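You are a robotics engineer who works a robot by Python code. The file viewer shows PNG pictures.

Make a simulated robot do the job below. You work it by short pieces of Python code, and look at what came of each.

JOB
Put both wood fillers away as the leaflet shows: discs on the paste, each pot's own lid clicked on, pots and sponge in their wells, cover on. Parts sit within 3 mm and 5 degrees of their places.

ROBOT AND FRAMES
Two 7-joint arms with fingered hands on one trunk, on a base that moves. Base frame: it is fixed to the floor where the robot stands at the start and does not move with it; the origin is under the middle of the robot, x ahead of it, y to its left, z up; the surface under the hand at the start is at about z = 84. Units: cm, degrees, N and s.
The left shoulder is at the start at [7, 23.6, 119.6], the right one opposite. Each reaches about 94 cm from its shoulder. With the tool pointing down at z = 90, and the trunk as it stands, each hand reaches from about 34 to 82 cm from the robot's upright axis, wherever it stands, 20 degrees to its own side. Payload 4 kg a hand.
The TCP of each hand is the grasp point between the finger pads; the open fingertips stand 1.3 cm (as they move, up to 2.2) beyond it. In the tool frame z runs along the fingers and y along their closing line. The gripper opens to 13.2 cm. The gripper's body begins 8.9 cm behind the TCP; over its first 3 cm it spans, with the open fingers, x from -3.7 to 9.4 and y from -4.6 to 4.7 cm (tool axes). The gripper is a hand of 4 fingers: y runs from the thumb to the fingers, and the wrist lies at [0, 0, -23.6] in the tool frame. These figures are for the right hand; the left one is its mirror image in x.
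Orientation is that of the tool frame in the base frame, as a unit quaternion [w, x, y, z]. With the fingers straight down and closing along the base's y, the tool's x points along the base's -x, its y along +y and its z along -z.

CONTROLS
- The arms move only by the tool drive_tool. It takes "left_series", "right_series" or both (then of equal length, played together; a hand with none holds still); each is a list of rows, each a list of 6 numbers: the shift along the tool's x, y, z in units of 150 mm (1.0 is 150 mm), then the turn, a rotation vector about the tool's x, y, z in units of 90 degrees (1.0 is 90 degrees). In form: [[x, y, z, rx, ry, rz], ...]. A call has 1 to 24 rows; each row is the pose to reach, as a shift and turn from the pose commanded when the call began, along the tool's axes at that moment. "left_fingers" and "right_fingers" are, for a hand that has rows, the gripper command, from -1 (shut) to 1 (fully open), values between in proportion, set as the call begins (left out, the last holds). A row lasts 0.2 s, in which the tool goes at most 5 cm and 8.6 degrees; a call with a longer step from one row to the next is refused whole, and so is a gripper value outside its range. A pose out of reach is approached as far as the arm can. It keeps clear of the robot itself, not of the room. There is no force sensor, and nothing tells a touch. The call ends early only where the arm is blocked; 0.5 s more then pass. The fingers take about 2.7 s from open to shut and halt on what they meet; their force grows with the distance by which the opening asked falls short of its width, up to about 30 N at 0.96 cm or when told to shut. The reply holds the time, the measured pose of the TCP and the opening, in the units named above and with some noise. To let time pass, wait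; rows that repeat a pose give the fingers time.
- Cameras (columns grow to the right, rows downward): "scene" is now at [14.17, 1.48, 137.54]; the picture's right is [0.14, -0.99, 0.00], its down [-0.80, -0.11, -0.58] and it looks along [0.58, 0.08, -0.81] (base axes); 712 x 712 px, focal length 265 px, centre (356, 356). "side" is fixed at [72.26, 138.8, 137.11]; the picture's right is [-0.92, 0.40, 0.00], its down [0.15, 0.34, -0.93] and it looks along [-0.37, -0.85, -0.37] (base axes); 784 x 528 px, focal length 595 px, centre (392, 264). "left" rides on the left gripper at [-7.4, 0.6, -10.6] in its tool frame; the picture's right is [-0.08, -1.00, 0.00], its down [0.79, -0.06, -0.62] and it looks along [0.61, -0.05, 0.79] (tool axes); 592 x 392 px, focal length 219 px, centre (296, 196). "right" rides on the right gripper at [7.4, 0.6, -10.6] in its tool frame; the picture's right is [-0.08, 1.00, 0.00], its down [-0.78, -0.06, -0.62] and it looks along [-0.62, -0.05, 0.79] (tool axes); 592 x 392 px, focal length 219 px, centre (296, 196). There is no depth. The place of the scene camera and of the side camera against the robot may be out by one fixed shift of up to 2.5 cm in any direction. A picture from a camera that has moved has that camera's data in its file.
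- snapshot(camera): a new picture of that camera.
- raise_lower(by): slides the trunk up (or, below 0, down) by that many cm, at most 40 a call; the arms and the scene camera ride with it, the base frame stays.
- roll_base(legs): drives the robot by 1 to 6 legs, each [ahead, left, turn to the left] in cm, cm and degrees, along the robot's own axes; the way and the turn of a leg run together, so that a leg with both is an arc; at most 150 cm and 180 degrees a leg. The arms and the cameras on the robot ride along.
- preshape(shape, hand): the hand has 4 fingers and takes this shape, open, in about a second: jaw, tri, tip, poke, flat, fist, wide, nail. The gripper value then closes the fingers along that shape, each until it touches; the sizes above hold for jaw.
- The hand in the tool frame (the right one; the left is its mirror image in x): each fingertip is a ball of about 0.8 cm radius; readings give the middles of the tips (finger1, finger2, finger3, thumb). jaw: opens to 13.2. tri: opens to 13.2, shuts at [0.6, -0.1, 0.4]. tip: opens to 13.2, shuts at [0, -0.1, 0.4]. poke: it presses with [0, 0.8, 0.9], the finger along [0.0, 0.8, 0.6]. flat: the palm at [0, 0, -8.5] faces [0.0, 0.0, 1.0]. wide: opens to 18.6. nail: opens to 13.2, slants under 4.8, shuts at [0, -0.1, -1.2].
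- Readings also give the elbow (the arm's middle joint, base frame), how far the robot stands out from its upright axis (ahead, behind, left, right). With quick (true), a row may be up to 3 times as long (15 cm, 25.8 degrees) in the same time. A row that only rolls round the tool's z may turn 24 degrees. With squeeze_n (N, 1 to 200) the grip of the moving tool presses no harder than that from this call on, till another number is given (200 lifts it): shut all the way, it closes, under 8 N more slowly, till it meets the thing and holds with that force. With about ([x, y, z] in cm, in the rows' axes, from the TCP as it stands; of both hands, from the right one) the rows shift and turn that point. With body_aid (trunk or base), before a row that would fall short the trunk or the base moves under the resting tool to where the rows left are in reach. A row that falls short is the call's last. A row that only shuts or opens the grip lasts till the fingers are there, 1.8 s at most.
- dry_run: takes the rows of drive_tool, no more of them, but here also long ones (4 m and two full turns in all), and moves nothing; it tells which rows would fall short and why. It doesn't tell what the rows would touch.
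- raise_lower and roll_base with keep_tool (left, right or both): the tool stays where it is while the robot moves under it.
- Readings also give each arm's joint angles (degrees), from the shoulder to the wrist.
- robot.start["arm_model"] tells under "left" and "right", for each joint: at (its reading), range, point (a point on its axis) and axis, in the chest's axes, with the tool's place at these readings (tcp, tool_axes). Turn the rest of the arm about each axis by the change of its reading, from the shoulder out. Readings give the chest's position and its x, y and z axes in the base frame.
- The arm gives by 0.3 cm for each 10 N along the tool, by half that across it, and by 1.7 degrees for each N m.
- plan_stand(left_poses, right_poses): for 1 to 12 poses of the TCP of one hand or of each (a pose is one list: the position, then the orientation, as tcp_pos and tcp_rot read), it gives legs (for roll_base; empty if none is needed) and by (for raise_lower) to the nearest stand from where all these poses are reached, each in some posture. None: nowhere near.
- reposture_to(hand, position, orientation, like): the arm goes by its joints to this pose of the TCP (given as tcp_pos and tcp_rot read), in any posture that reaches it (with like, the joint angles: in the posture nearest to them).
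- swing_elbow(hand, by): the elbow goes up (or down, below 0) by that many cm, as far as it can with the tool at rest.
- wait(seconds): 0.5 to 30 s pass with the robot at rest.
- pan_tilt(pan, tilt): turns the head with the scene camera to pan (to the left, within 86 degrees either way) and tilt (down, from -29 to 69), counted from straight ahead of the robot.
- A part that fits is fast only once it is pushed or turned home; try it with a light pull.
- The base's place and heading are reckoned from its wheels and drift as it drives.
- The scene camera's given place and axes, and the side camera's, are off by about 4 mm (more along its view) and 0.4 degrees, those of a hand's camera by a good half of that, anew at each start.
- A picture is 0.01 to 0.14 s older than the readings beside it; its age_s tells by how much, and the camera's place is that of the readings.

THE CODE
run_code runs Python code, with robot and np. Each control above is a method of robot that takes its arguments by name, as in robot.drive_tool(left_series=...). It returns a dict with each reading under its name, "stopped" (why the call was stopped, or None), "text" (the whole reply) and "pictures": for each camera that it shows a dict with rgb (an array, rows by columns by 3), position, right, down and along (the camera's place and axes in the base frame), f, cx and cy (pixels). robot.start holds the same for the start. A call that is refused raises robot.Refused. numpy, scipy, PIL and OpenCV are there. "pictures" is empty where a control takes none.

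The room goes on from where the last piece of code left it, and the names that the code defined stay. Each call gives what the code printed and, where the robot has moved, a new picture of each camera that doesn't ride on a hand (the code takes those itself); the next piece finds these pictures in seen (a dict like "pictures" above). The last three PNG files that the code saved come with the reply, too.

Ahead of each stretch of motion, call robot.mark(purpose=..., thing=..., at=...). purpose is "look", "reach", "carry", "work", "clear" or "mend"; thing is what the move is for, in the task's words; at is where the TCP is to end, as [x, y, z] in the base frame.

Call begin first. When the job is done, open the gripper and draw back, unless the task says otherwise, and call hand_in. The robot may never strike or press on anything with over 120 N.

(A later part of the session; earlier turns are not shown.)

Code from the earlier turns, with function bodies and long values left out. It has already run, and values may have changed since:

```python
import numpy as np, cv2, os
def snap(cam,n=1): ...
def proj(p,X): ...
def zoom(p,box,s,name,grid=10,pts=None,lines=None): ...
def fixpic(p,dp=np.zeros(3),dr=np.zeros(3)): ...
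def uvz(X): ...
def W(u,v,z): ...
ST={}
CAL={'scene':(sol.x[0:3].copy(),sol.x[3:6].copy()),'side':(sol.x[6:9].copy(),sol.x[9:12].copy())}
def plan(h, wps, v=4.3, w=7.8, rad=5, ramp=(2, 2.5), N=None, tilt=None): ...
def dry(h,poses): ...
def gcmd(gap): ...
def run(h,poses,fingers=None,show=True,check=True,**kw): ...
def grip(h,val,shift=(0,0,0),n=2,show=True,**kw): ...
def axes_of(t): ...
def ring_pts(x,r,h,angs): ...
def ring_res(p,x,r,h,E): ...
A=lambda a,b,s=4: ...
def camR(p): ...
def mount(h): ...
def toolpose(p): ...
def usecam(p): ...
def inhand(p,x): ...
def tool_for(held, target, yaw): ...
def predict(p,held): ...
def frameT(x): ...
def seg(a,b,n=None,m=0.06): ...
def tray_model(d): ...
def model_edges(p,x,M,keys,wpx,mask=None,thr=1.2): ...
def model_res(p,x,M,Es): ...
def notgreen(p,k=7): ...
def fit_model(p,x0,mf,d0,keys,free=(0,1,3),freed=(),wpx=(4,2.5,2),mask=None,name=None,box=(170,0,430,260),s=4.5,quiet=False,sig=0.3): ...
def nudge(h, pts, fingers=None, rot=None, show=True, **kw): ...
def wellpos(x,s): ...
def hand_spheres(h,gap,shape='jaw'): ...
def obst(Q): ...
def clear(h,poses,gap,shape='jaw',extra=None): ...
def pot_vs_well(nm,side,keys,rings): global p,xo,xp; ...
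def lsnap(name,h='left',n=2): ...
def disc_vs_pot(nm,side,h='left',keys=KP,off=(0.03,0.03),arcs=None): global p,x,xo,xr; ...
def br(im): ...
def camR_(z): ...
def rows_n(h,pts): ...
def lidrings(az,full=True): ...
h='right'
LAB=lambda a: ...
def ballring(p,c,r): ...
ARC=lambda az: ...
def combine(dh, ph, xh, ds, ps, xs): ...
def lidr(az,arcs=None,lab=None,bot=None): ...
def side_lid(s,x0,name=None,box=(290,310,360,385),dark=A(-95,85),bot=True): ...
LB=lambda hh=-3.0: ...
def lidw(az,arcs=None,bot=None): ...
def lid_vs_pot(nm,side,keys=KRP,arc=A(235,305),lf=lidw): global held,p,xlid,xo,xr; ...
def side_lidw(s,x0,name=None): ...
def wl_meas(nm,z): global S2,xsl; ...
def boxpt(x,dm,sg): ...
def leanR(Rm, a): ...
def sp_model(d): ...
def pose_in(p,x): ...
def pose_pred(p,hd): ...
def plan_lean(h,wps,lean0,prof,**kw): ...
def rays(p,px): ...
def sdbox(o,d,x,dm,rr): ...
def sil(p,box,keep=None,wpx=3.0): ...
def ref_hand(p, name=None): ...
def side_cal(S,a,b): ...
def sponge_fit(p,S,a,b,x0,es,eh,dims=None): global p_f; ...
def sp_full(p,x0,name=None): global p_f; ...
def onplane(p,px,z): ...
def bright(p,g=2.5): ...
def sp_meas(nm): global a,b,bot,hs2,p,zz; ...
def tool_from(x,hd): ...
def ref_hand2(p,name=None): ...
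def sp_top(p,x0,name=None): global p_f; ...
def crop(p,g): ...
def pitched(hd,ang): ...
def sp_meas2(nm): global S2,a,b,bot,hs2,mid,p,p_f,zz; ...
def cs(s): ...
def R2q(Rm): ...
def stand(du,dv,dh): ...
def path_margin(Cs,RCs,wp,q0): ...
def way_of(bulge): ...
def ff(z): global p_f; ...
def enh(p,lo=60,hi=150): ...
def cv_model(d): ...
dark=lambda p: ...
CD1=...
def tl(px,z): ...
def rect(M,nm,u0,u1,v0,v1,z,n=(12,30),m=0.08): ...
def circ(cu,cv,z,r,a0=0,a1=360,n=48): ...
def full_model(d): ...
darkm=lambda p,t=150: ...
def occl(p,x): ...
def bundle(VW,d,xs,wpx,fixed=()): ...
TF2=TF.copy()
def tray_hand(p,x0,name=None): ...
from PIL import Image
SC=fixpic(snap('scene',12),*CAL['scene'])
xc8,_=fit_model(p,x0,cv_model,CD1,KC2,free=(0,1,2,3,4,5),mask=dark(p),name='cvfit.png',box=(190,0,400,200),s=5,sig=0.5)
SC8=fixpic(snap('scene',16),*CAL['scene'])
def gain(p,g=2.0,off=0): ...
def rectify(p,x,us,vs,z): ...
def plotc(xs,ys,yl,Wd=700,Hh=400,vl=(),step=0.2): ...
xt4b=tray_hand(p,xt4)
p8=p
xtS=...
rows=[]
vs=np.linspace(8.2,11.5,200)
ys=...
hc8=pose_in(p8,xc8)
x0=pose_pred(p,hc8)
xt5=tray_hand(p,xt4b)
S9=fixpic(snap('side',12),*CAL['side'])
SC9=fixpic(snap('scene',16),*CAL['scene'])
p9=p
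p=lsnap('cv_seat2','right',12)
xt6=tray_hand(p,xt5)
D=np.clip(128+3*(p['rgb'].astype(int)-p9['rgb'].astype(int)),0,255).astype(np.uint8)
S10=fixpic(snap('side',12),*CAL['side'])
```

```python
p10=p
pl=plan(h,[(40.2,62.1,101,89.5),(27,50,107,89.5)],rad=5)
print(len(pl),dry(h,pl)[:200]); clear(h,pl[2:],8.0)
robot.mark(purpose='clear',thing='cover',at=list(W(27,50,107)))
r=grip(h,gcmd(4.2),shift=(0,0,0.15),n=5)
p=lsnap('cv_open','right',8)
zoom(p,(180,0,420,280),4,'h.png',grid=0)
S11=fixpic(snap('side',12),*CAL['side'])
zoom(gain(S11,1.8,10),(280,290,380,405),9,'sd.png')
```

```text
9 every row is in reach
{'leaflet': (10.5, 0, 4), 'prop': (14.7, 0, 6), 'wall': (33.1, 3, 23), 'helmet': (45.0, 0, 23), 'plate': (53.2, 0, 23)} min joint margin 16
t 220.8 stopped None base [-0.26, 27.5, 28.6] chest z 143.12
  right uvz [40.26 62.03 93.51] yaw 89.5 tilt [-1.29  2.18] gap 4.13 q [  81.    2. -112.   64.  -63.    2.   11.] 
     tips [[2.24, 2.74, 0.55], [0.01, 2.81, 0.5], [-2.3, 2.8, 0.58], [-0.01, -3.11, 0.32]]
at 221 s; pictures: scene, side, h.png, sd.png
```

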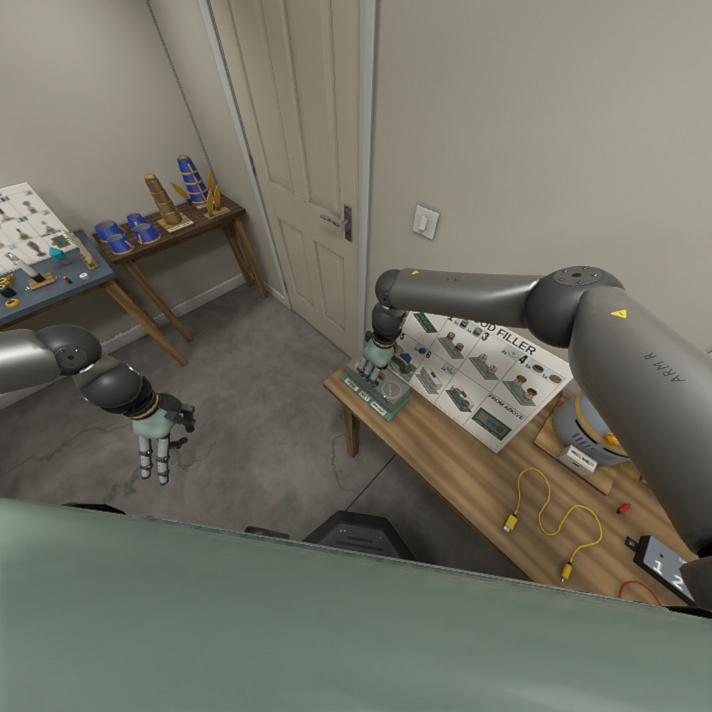

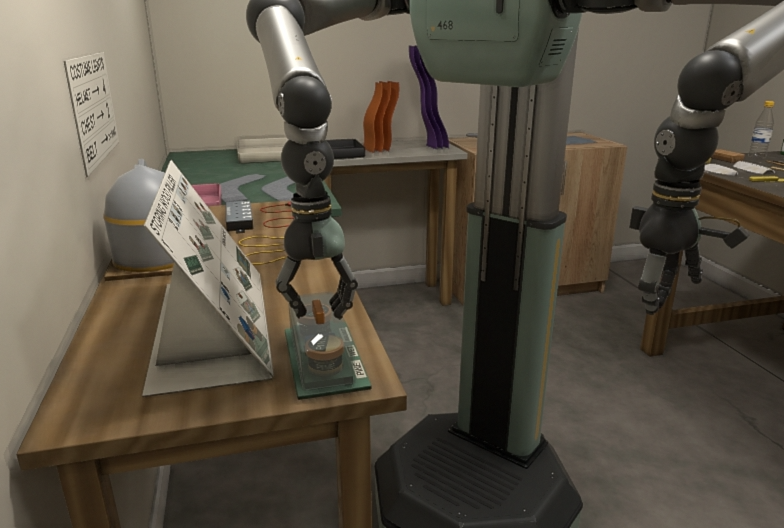

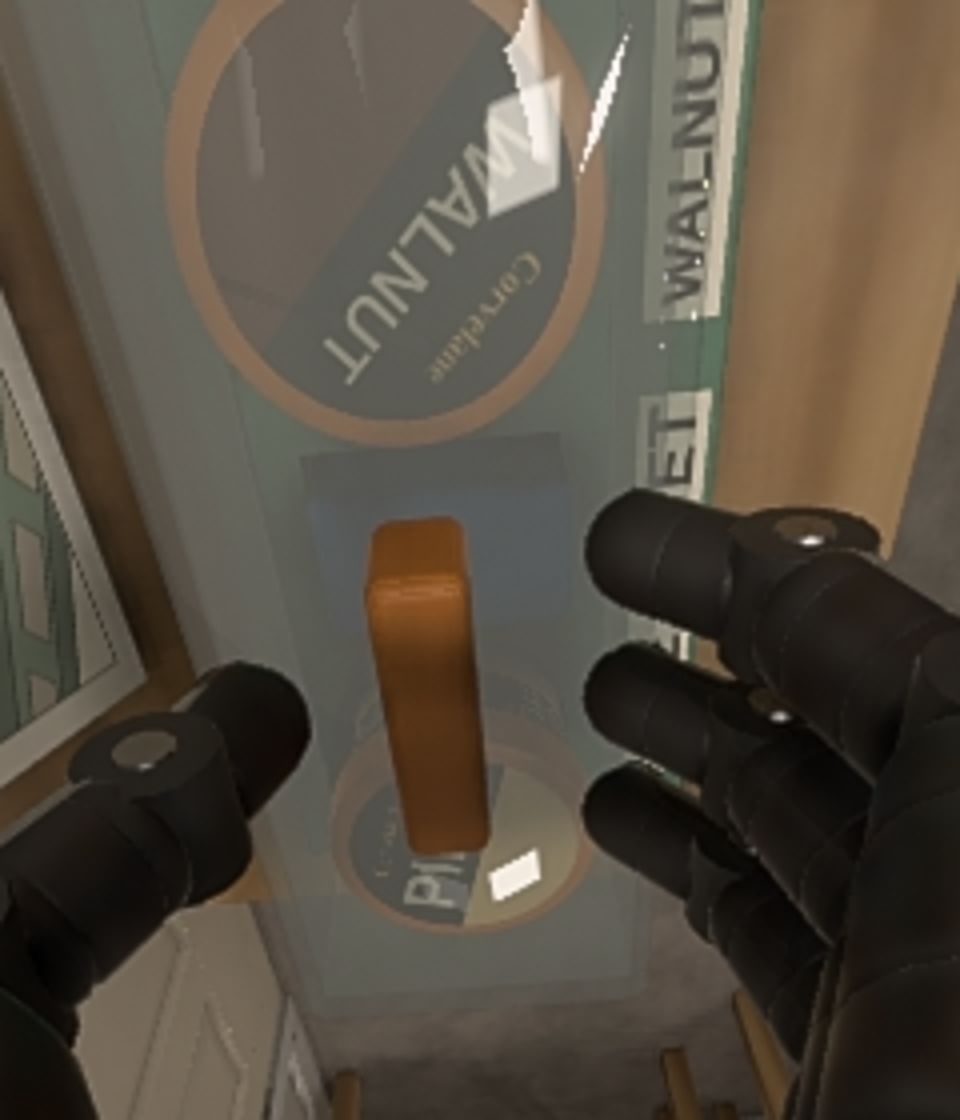

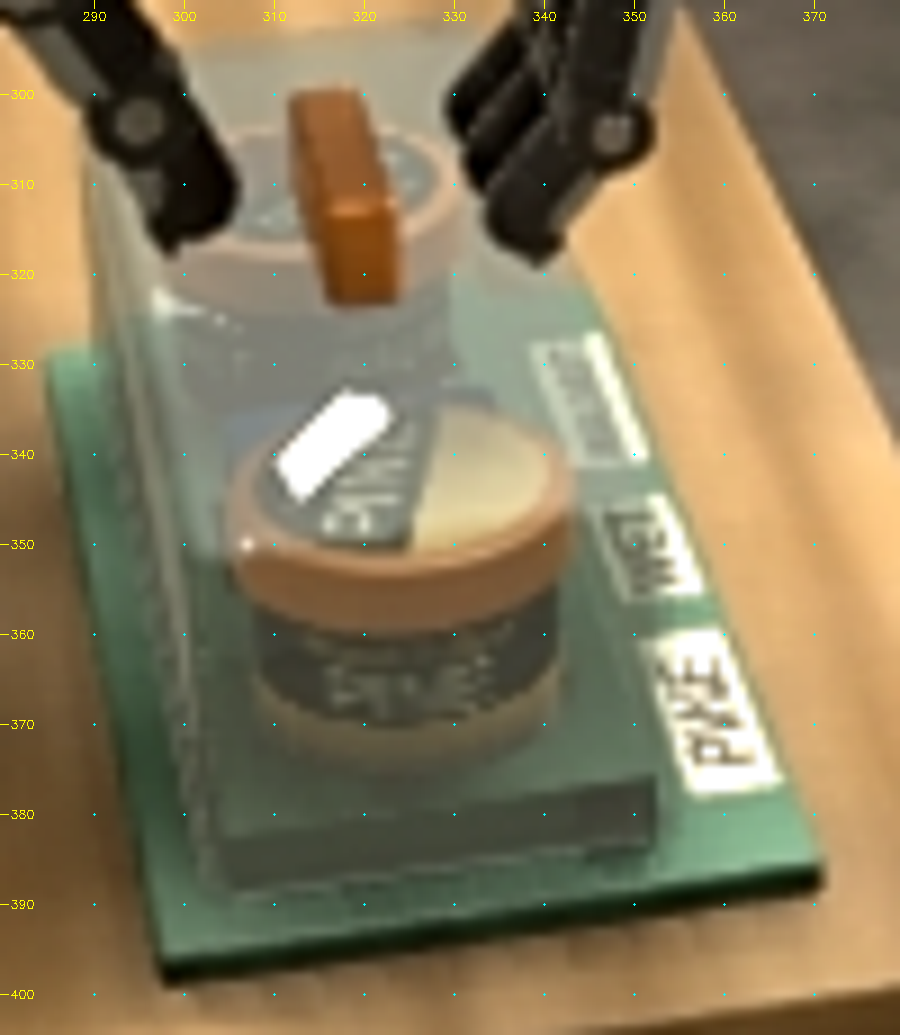

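```python
xt7=tray_hand(p,xt6)
x0=np.r_[xt7[:2],xt7[2]-1.15,xt7[3:]]
d=CD1.copy()
xcA,dA=fit_model(p,x0,cv_model,CD1,['T+u','T-u','T+v','H+v','F-v'],free=(0,1,2,3,4,5),mask=dark(p),name='cvfit.png',box=(180,0,420,280),s=4,sig=1.0)
print('cover - tray',xcA[:3]-xt7[:3],np.degrees(xcA[3:]-xt7[3:]))
```

```text
pose [40.36 62.13 86.06] yaw,tilt [ 0.03 -0.35 -0.33] dims  {'Cw': (33, -0.01, 0.05), 'Lw+v': (2, -0.1, 0.1), 'Ls-v': (2, -0.03, 0.11), 'S-v': (14, -0.05, 0.13)}
pose [40.31 61.93 84.9 ] yaw,tilt [-0.03  0.68  0.65] dims  {'T+u': (29, -0.06, 0.21), 'T-u': (22, -0.11, 0.48), 'T+v': (20, 0.03, 0.14), 'H+v': (5, -0.12, 0.12), 'F-v': (5, -0.05, 0.05)}
cover - tray [-0.04 -0.2  -1.17] [-0.06  1.04  0.98]
at 221 s; pictures: cvfit.png
```

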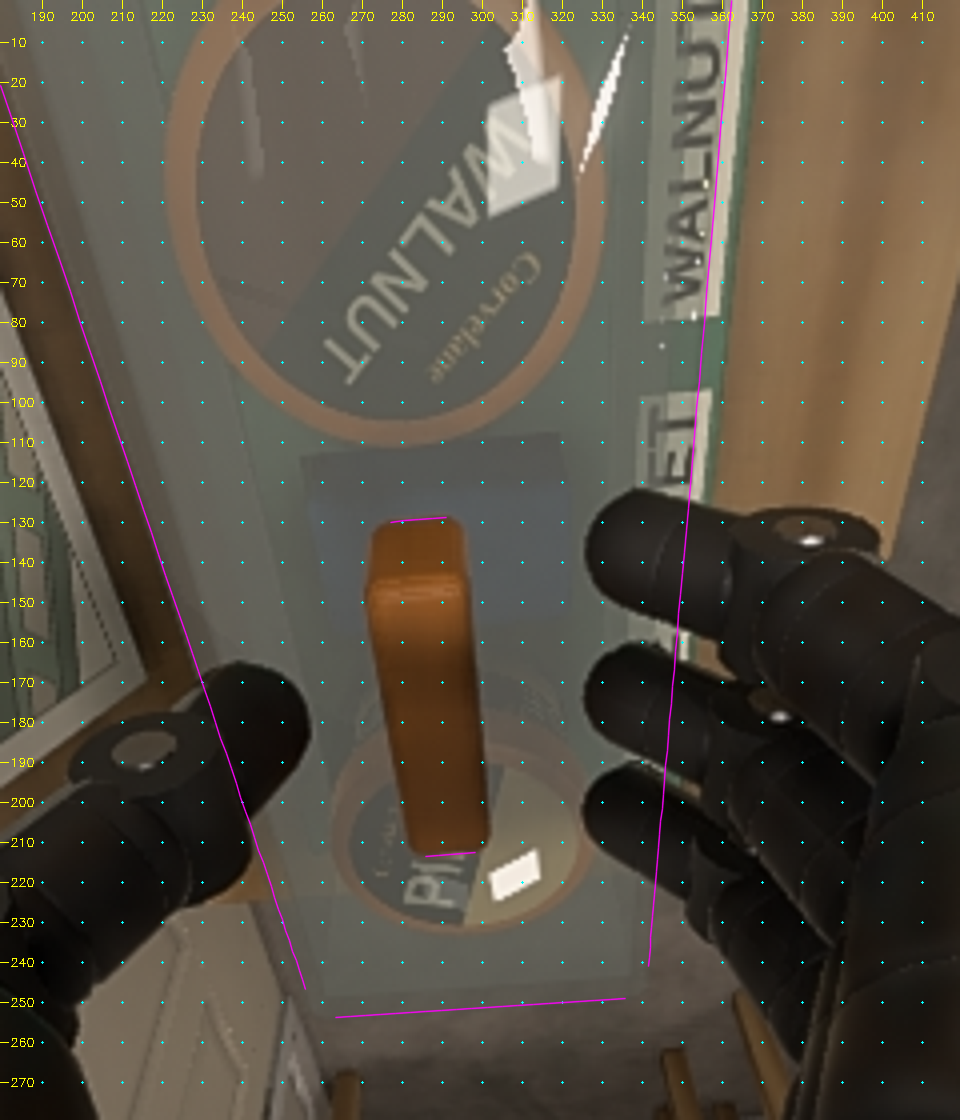

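```python
pl=plan(h,[(40.2,62.1,102,89.5),(27,50,107,89.5)],rad=4)
print([np.round(uvz(q[0]),1).tolist() for q in pl])
r=run(h,pl,fingers=gcmd(8.0))
S12=fixpic(snap('side',12),*CAL['side']); SC12=fixpic(snap('scene',16),*CAL['scene'])
zoom(gain(S12,1.6,10),(270,280,390,410),8,'sd.png',grid=0)
zoom(gain(SC12,1.9,15),(315,330,445,435),8,'sc.png',grid=0)
p=lsnap('final','right',6); Image.fromarray(p['rgb']).resize((1184,784),Image.LANCZOS).save('full.png')
```

```text
[[40.3, 62.0, 94.5], [40.2, 62.1, 97.3], [39.6, 61.6, 101.0], [37.3, 59.5, 103.1], [34.6, 57.0, 104.1], [31.9, 54.5, 105.1], [29.2, 52.0, 106.2], [27.5, 50.5, 106.8], [27.0, 50.0, 107.0]]
t 223.2 stopped None base [-0.26, 27.51, 28.6] chest z 143.04
  right uvz [ 27.13  50.17 106.97] yaw 90.0 tilt [-0.17  0.15] gap 7.81 q [ 100.   12. -109.  117.  -70.    1.   51.] 
     tips [[2.29, 4.84, 0.56], [-0.08, 4.82, 0.55], [-2.35, 4.84, 0.56], [0.01, -4.92, 0.44]]
at 223 s; pictures: scene, side, sd.png, sc.png, full.png
```

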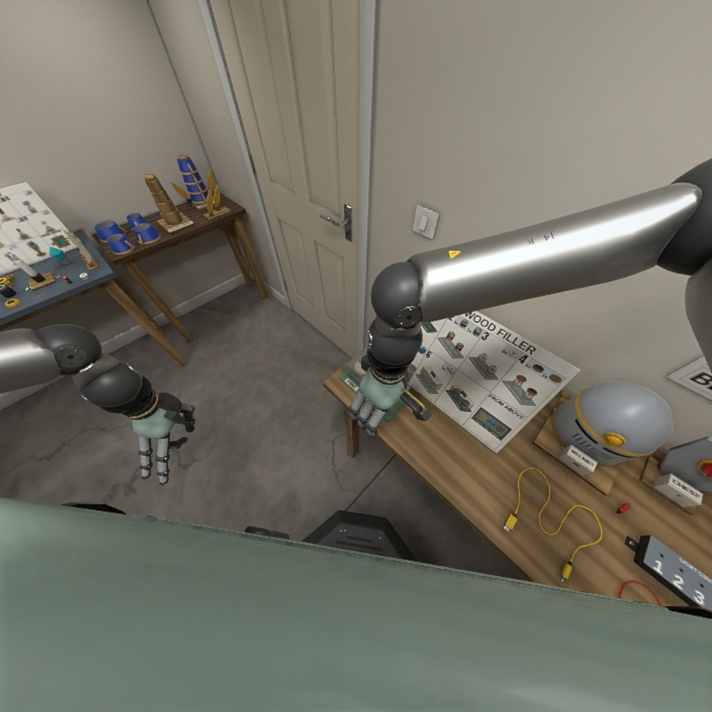

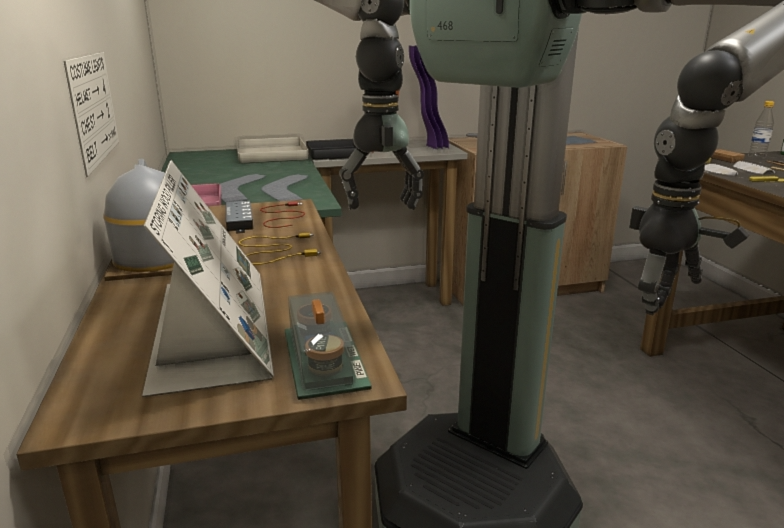

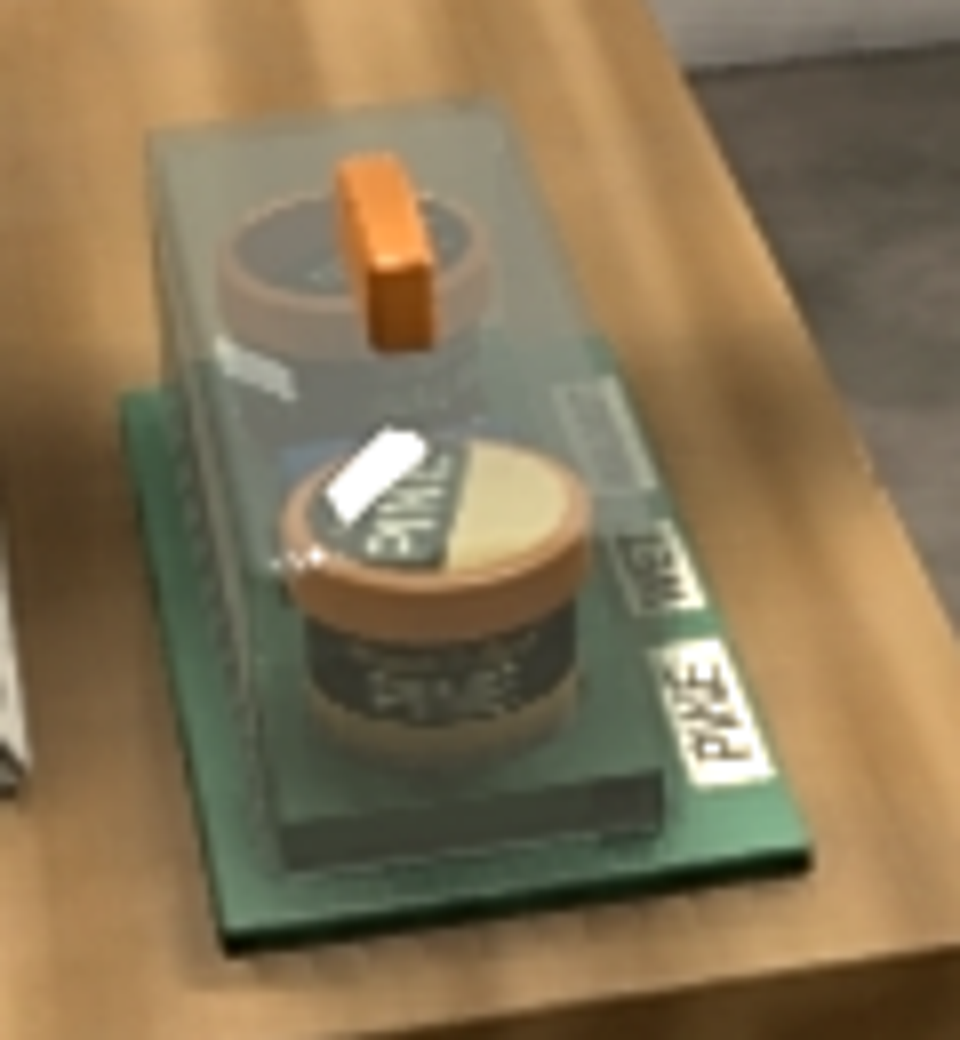

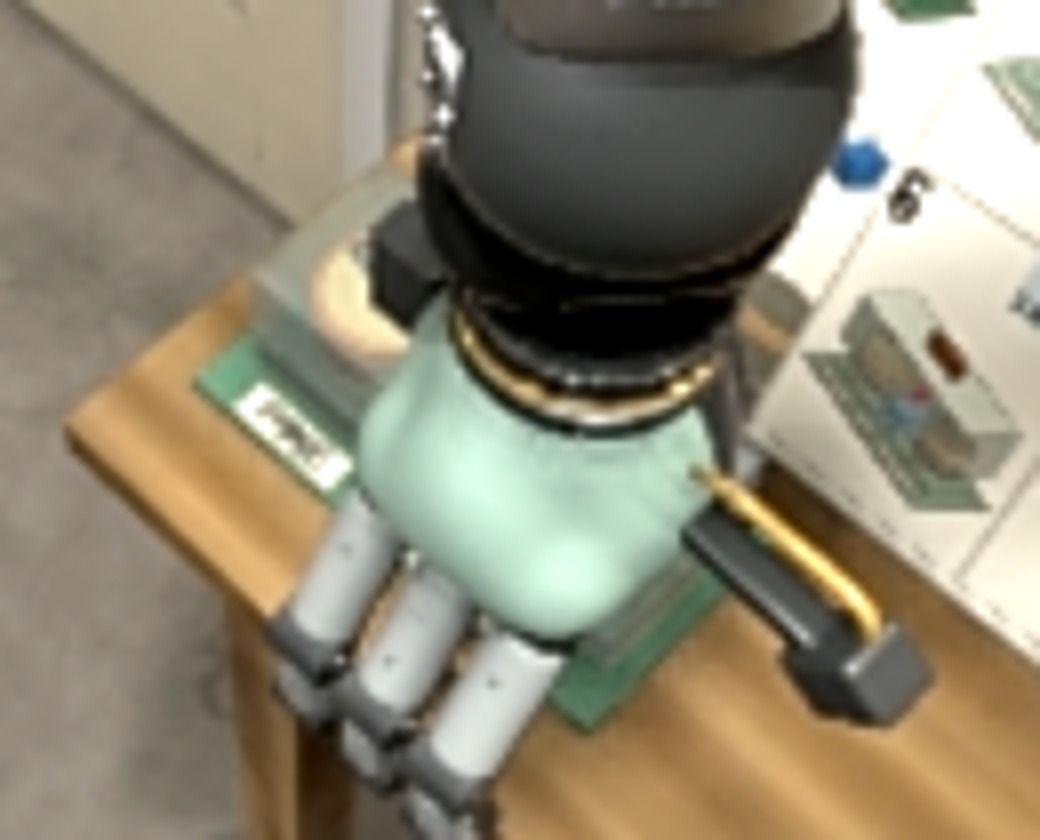

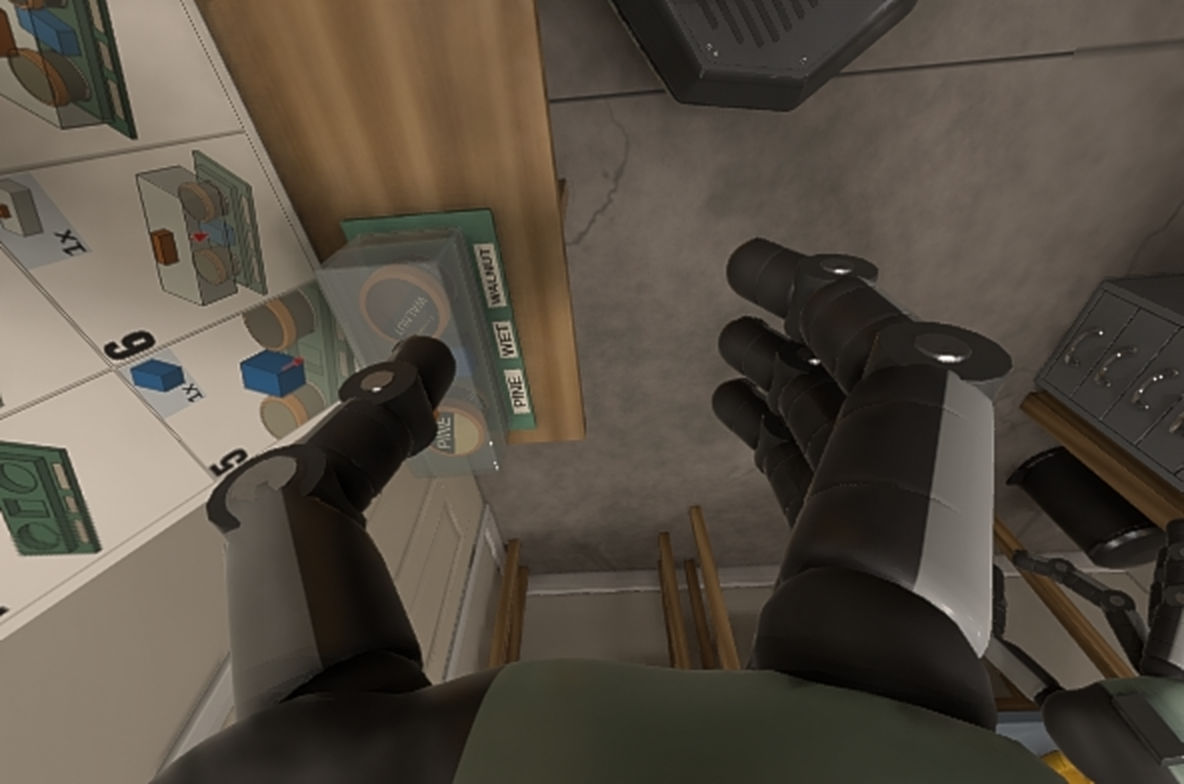

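```python
p=lsnap('final','right',16)
zoom(gain(p,2.2,25),(150,95,275,245),7,'h.png',grid=0)
xtF,_=fit_model(p,xt7,full_model,TF2,['P-u','P-v','Cw','Lw-u','Lw-v','Lw+v','Lp-u','Lp+v','Lp-v','Ls-u','Ls-v','Ls+v'],free=(0,1,2,3),wpx=(3,2,1.5),mask=dark(p))
xx=np.r_[xtF[:2],xtF[2]-1.17,xtF[3:]]; d=CD1.copy(); d[2]=0.2
o,Rm=frameT(xx); M=cv_model(d)
zoom(gain(p,2.2,25),(150,95,275,245),7,'h2.png',grid=0,lines=[proj(p,o+M[k][0](M[k][1])@Rm.T) for k in ['O-u','O-v','T-u','T-v','T+u','T+v']])
print({k:v for k,v in ST['left'].items() if k in ('gap','opening')}, ST['left']['tips'])
```

```text
pose [40.63 62.22 85.9 ] yaw,tilt [ 0.17 -0.35 -0.33] dims  {'P-u': (27, -0.51, 0.51), 'P-v': (4, 0.31, 0.31), 'Cw': (39, -0.06, 0.08), 'Lw-u': (1, 0.05, 0.05), 'Lw-v': (4, 0.0, 0.1), 'Lw+v': (3, -0.09, 0.12), 'Lp-u': (12, 0.38, 0.38), 'Lp+v': (4, -0.1, 0.1), 'Lp-v': (4, 0.05, 0.06), 'Ls-u': (10, 0.25, 0.25), 'Ls-v': (4, -0.04, 0.12), 'Ls+v': (4, 0.29, 0.29)}
{'gap': 0.98} [[-2.31 10.1  -0.99]
 [ 0.07  1.35  0.6 ]
 [ 2.3  10.23 -1.21]
 [-0.04 -1.5   0.25]]
at 223 s; pictures: h.png, h2.png
```

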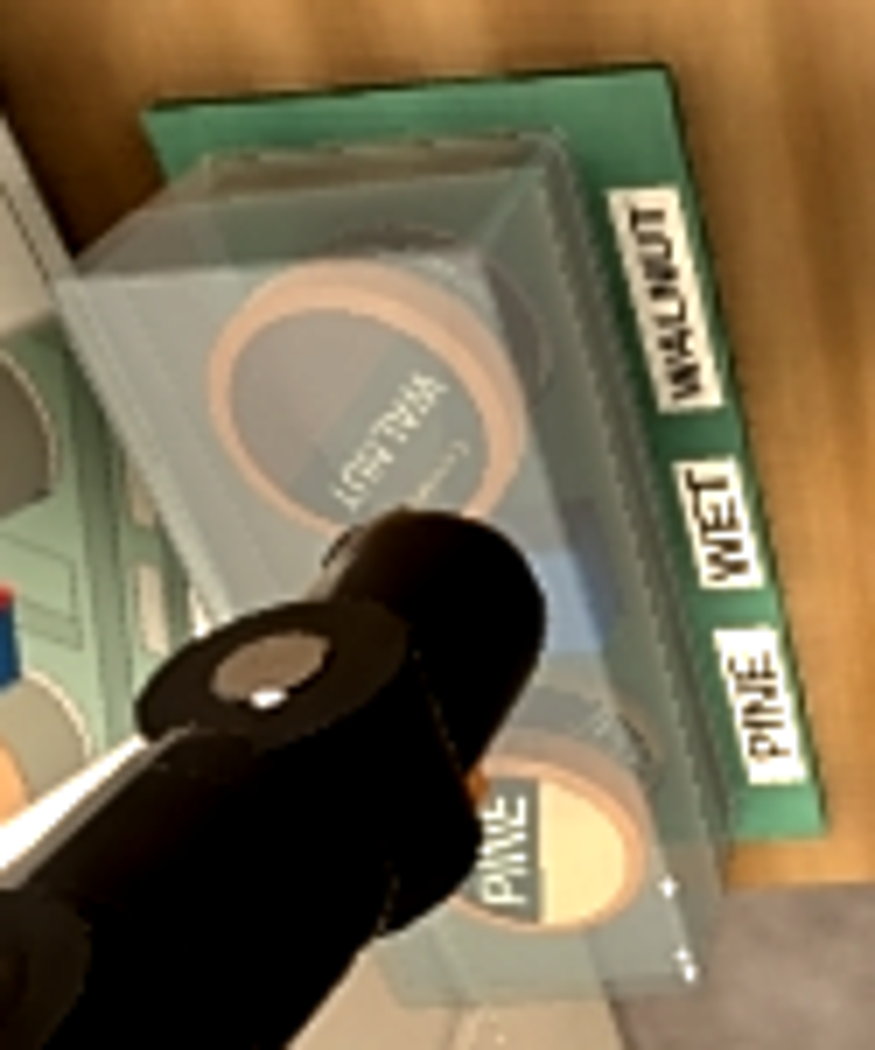

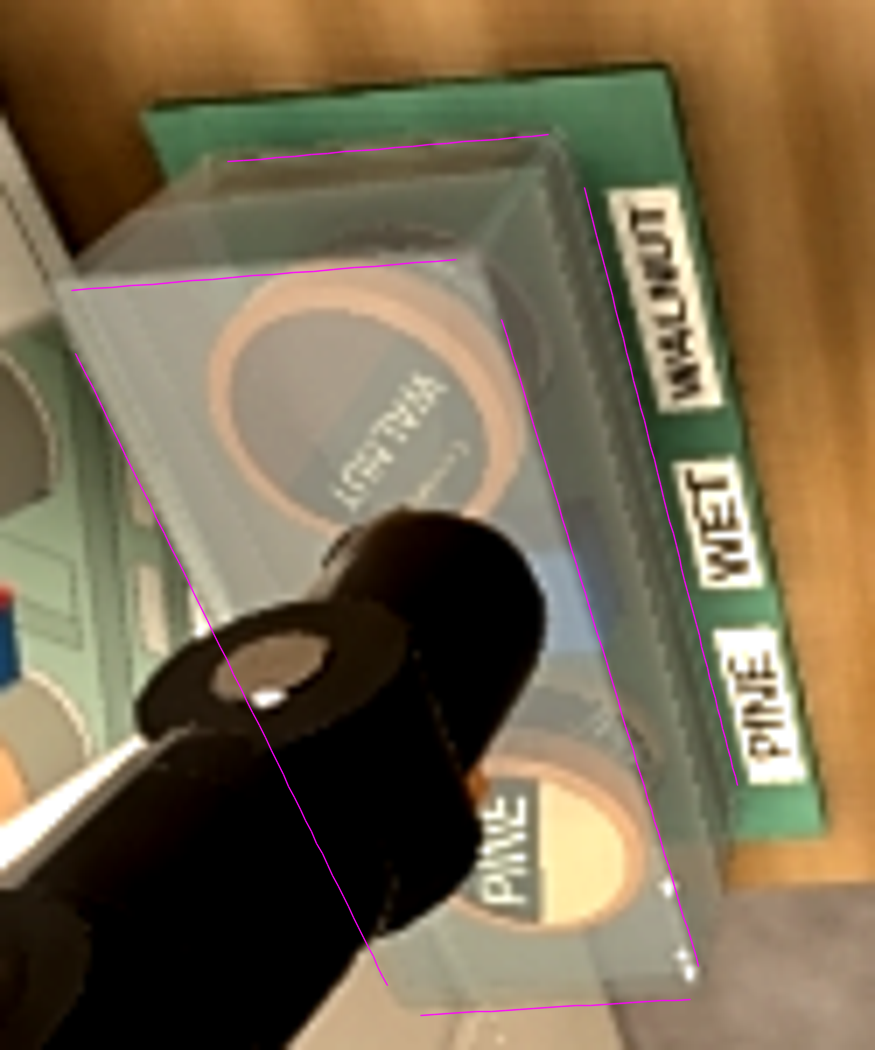

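```python
robot.mark(purpose='clear',thing='empty left hand',at=[float(a) for a in ST['left']['p']])
r=grip('left',gcmd(8.0),n=1)
print(r['stopped'])
```

```text
t 225.4 stopped None base [-0.26, 27.51, 28.6] chest z 143.04
  left uvz [-6.78 80.71 97.49] yaw 122.8 tilt [-0.09 -0.21] gap 8.02 q [  81.   91. -111.  124.  -64.  -16.  -65.] 
     tips [[-2.31, 10.1, -0.99], [0.05, 4.8, 0.62], [2.3, 10.23, -1.21], [-0.08, -4.87, 0.41]]
None
at 225 s; pictures: scene, side
```

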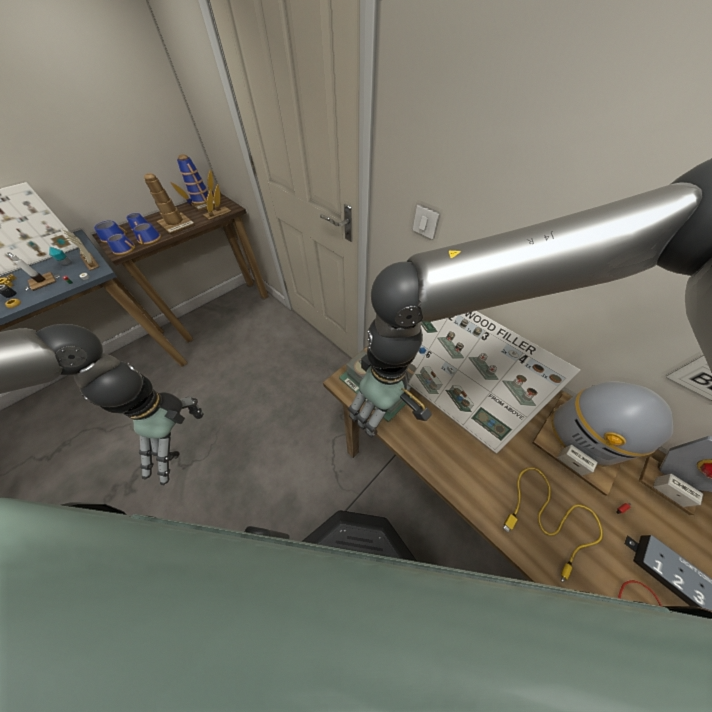

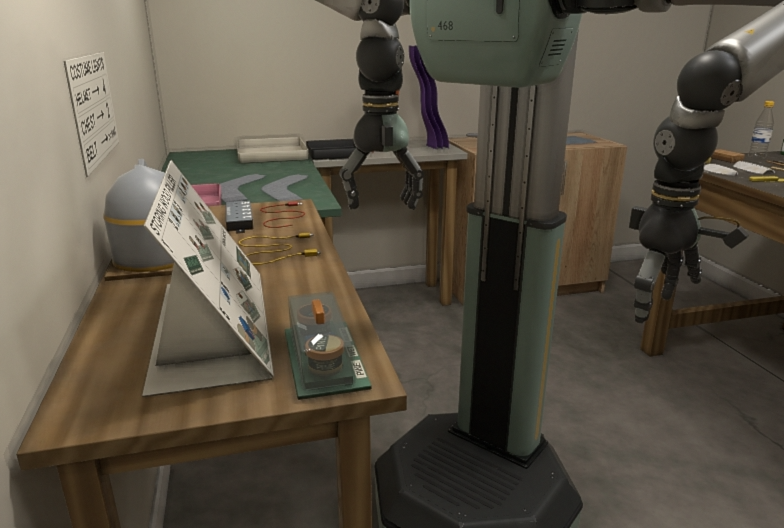

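Request:
hand_in()

```text
Handed in.
```

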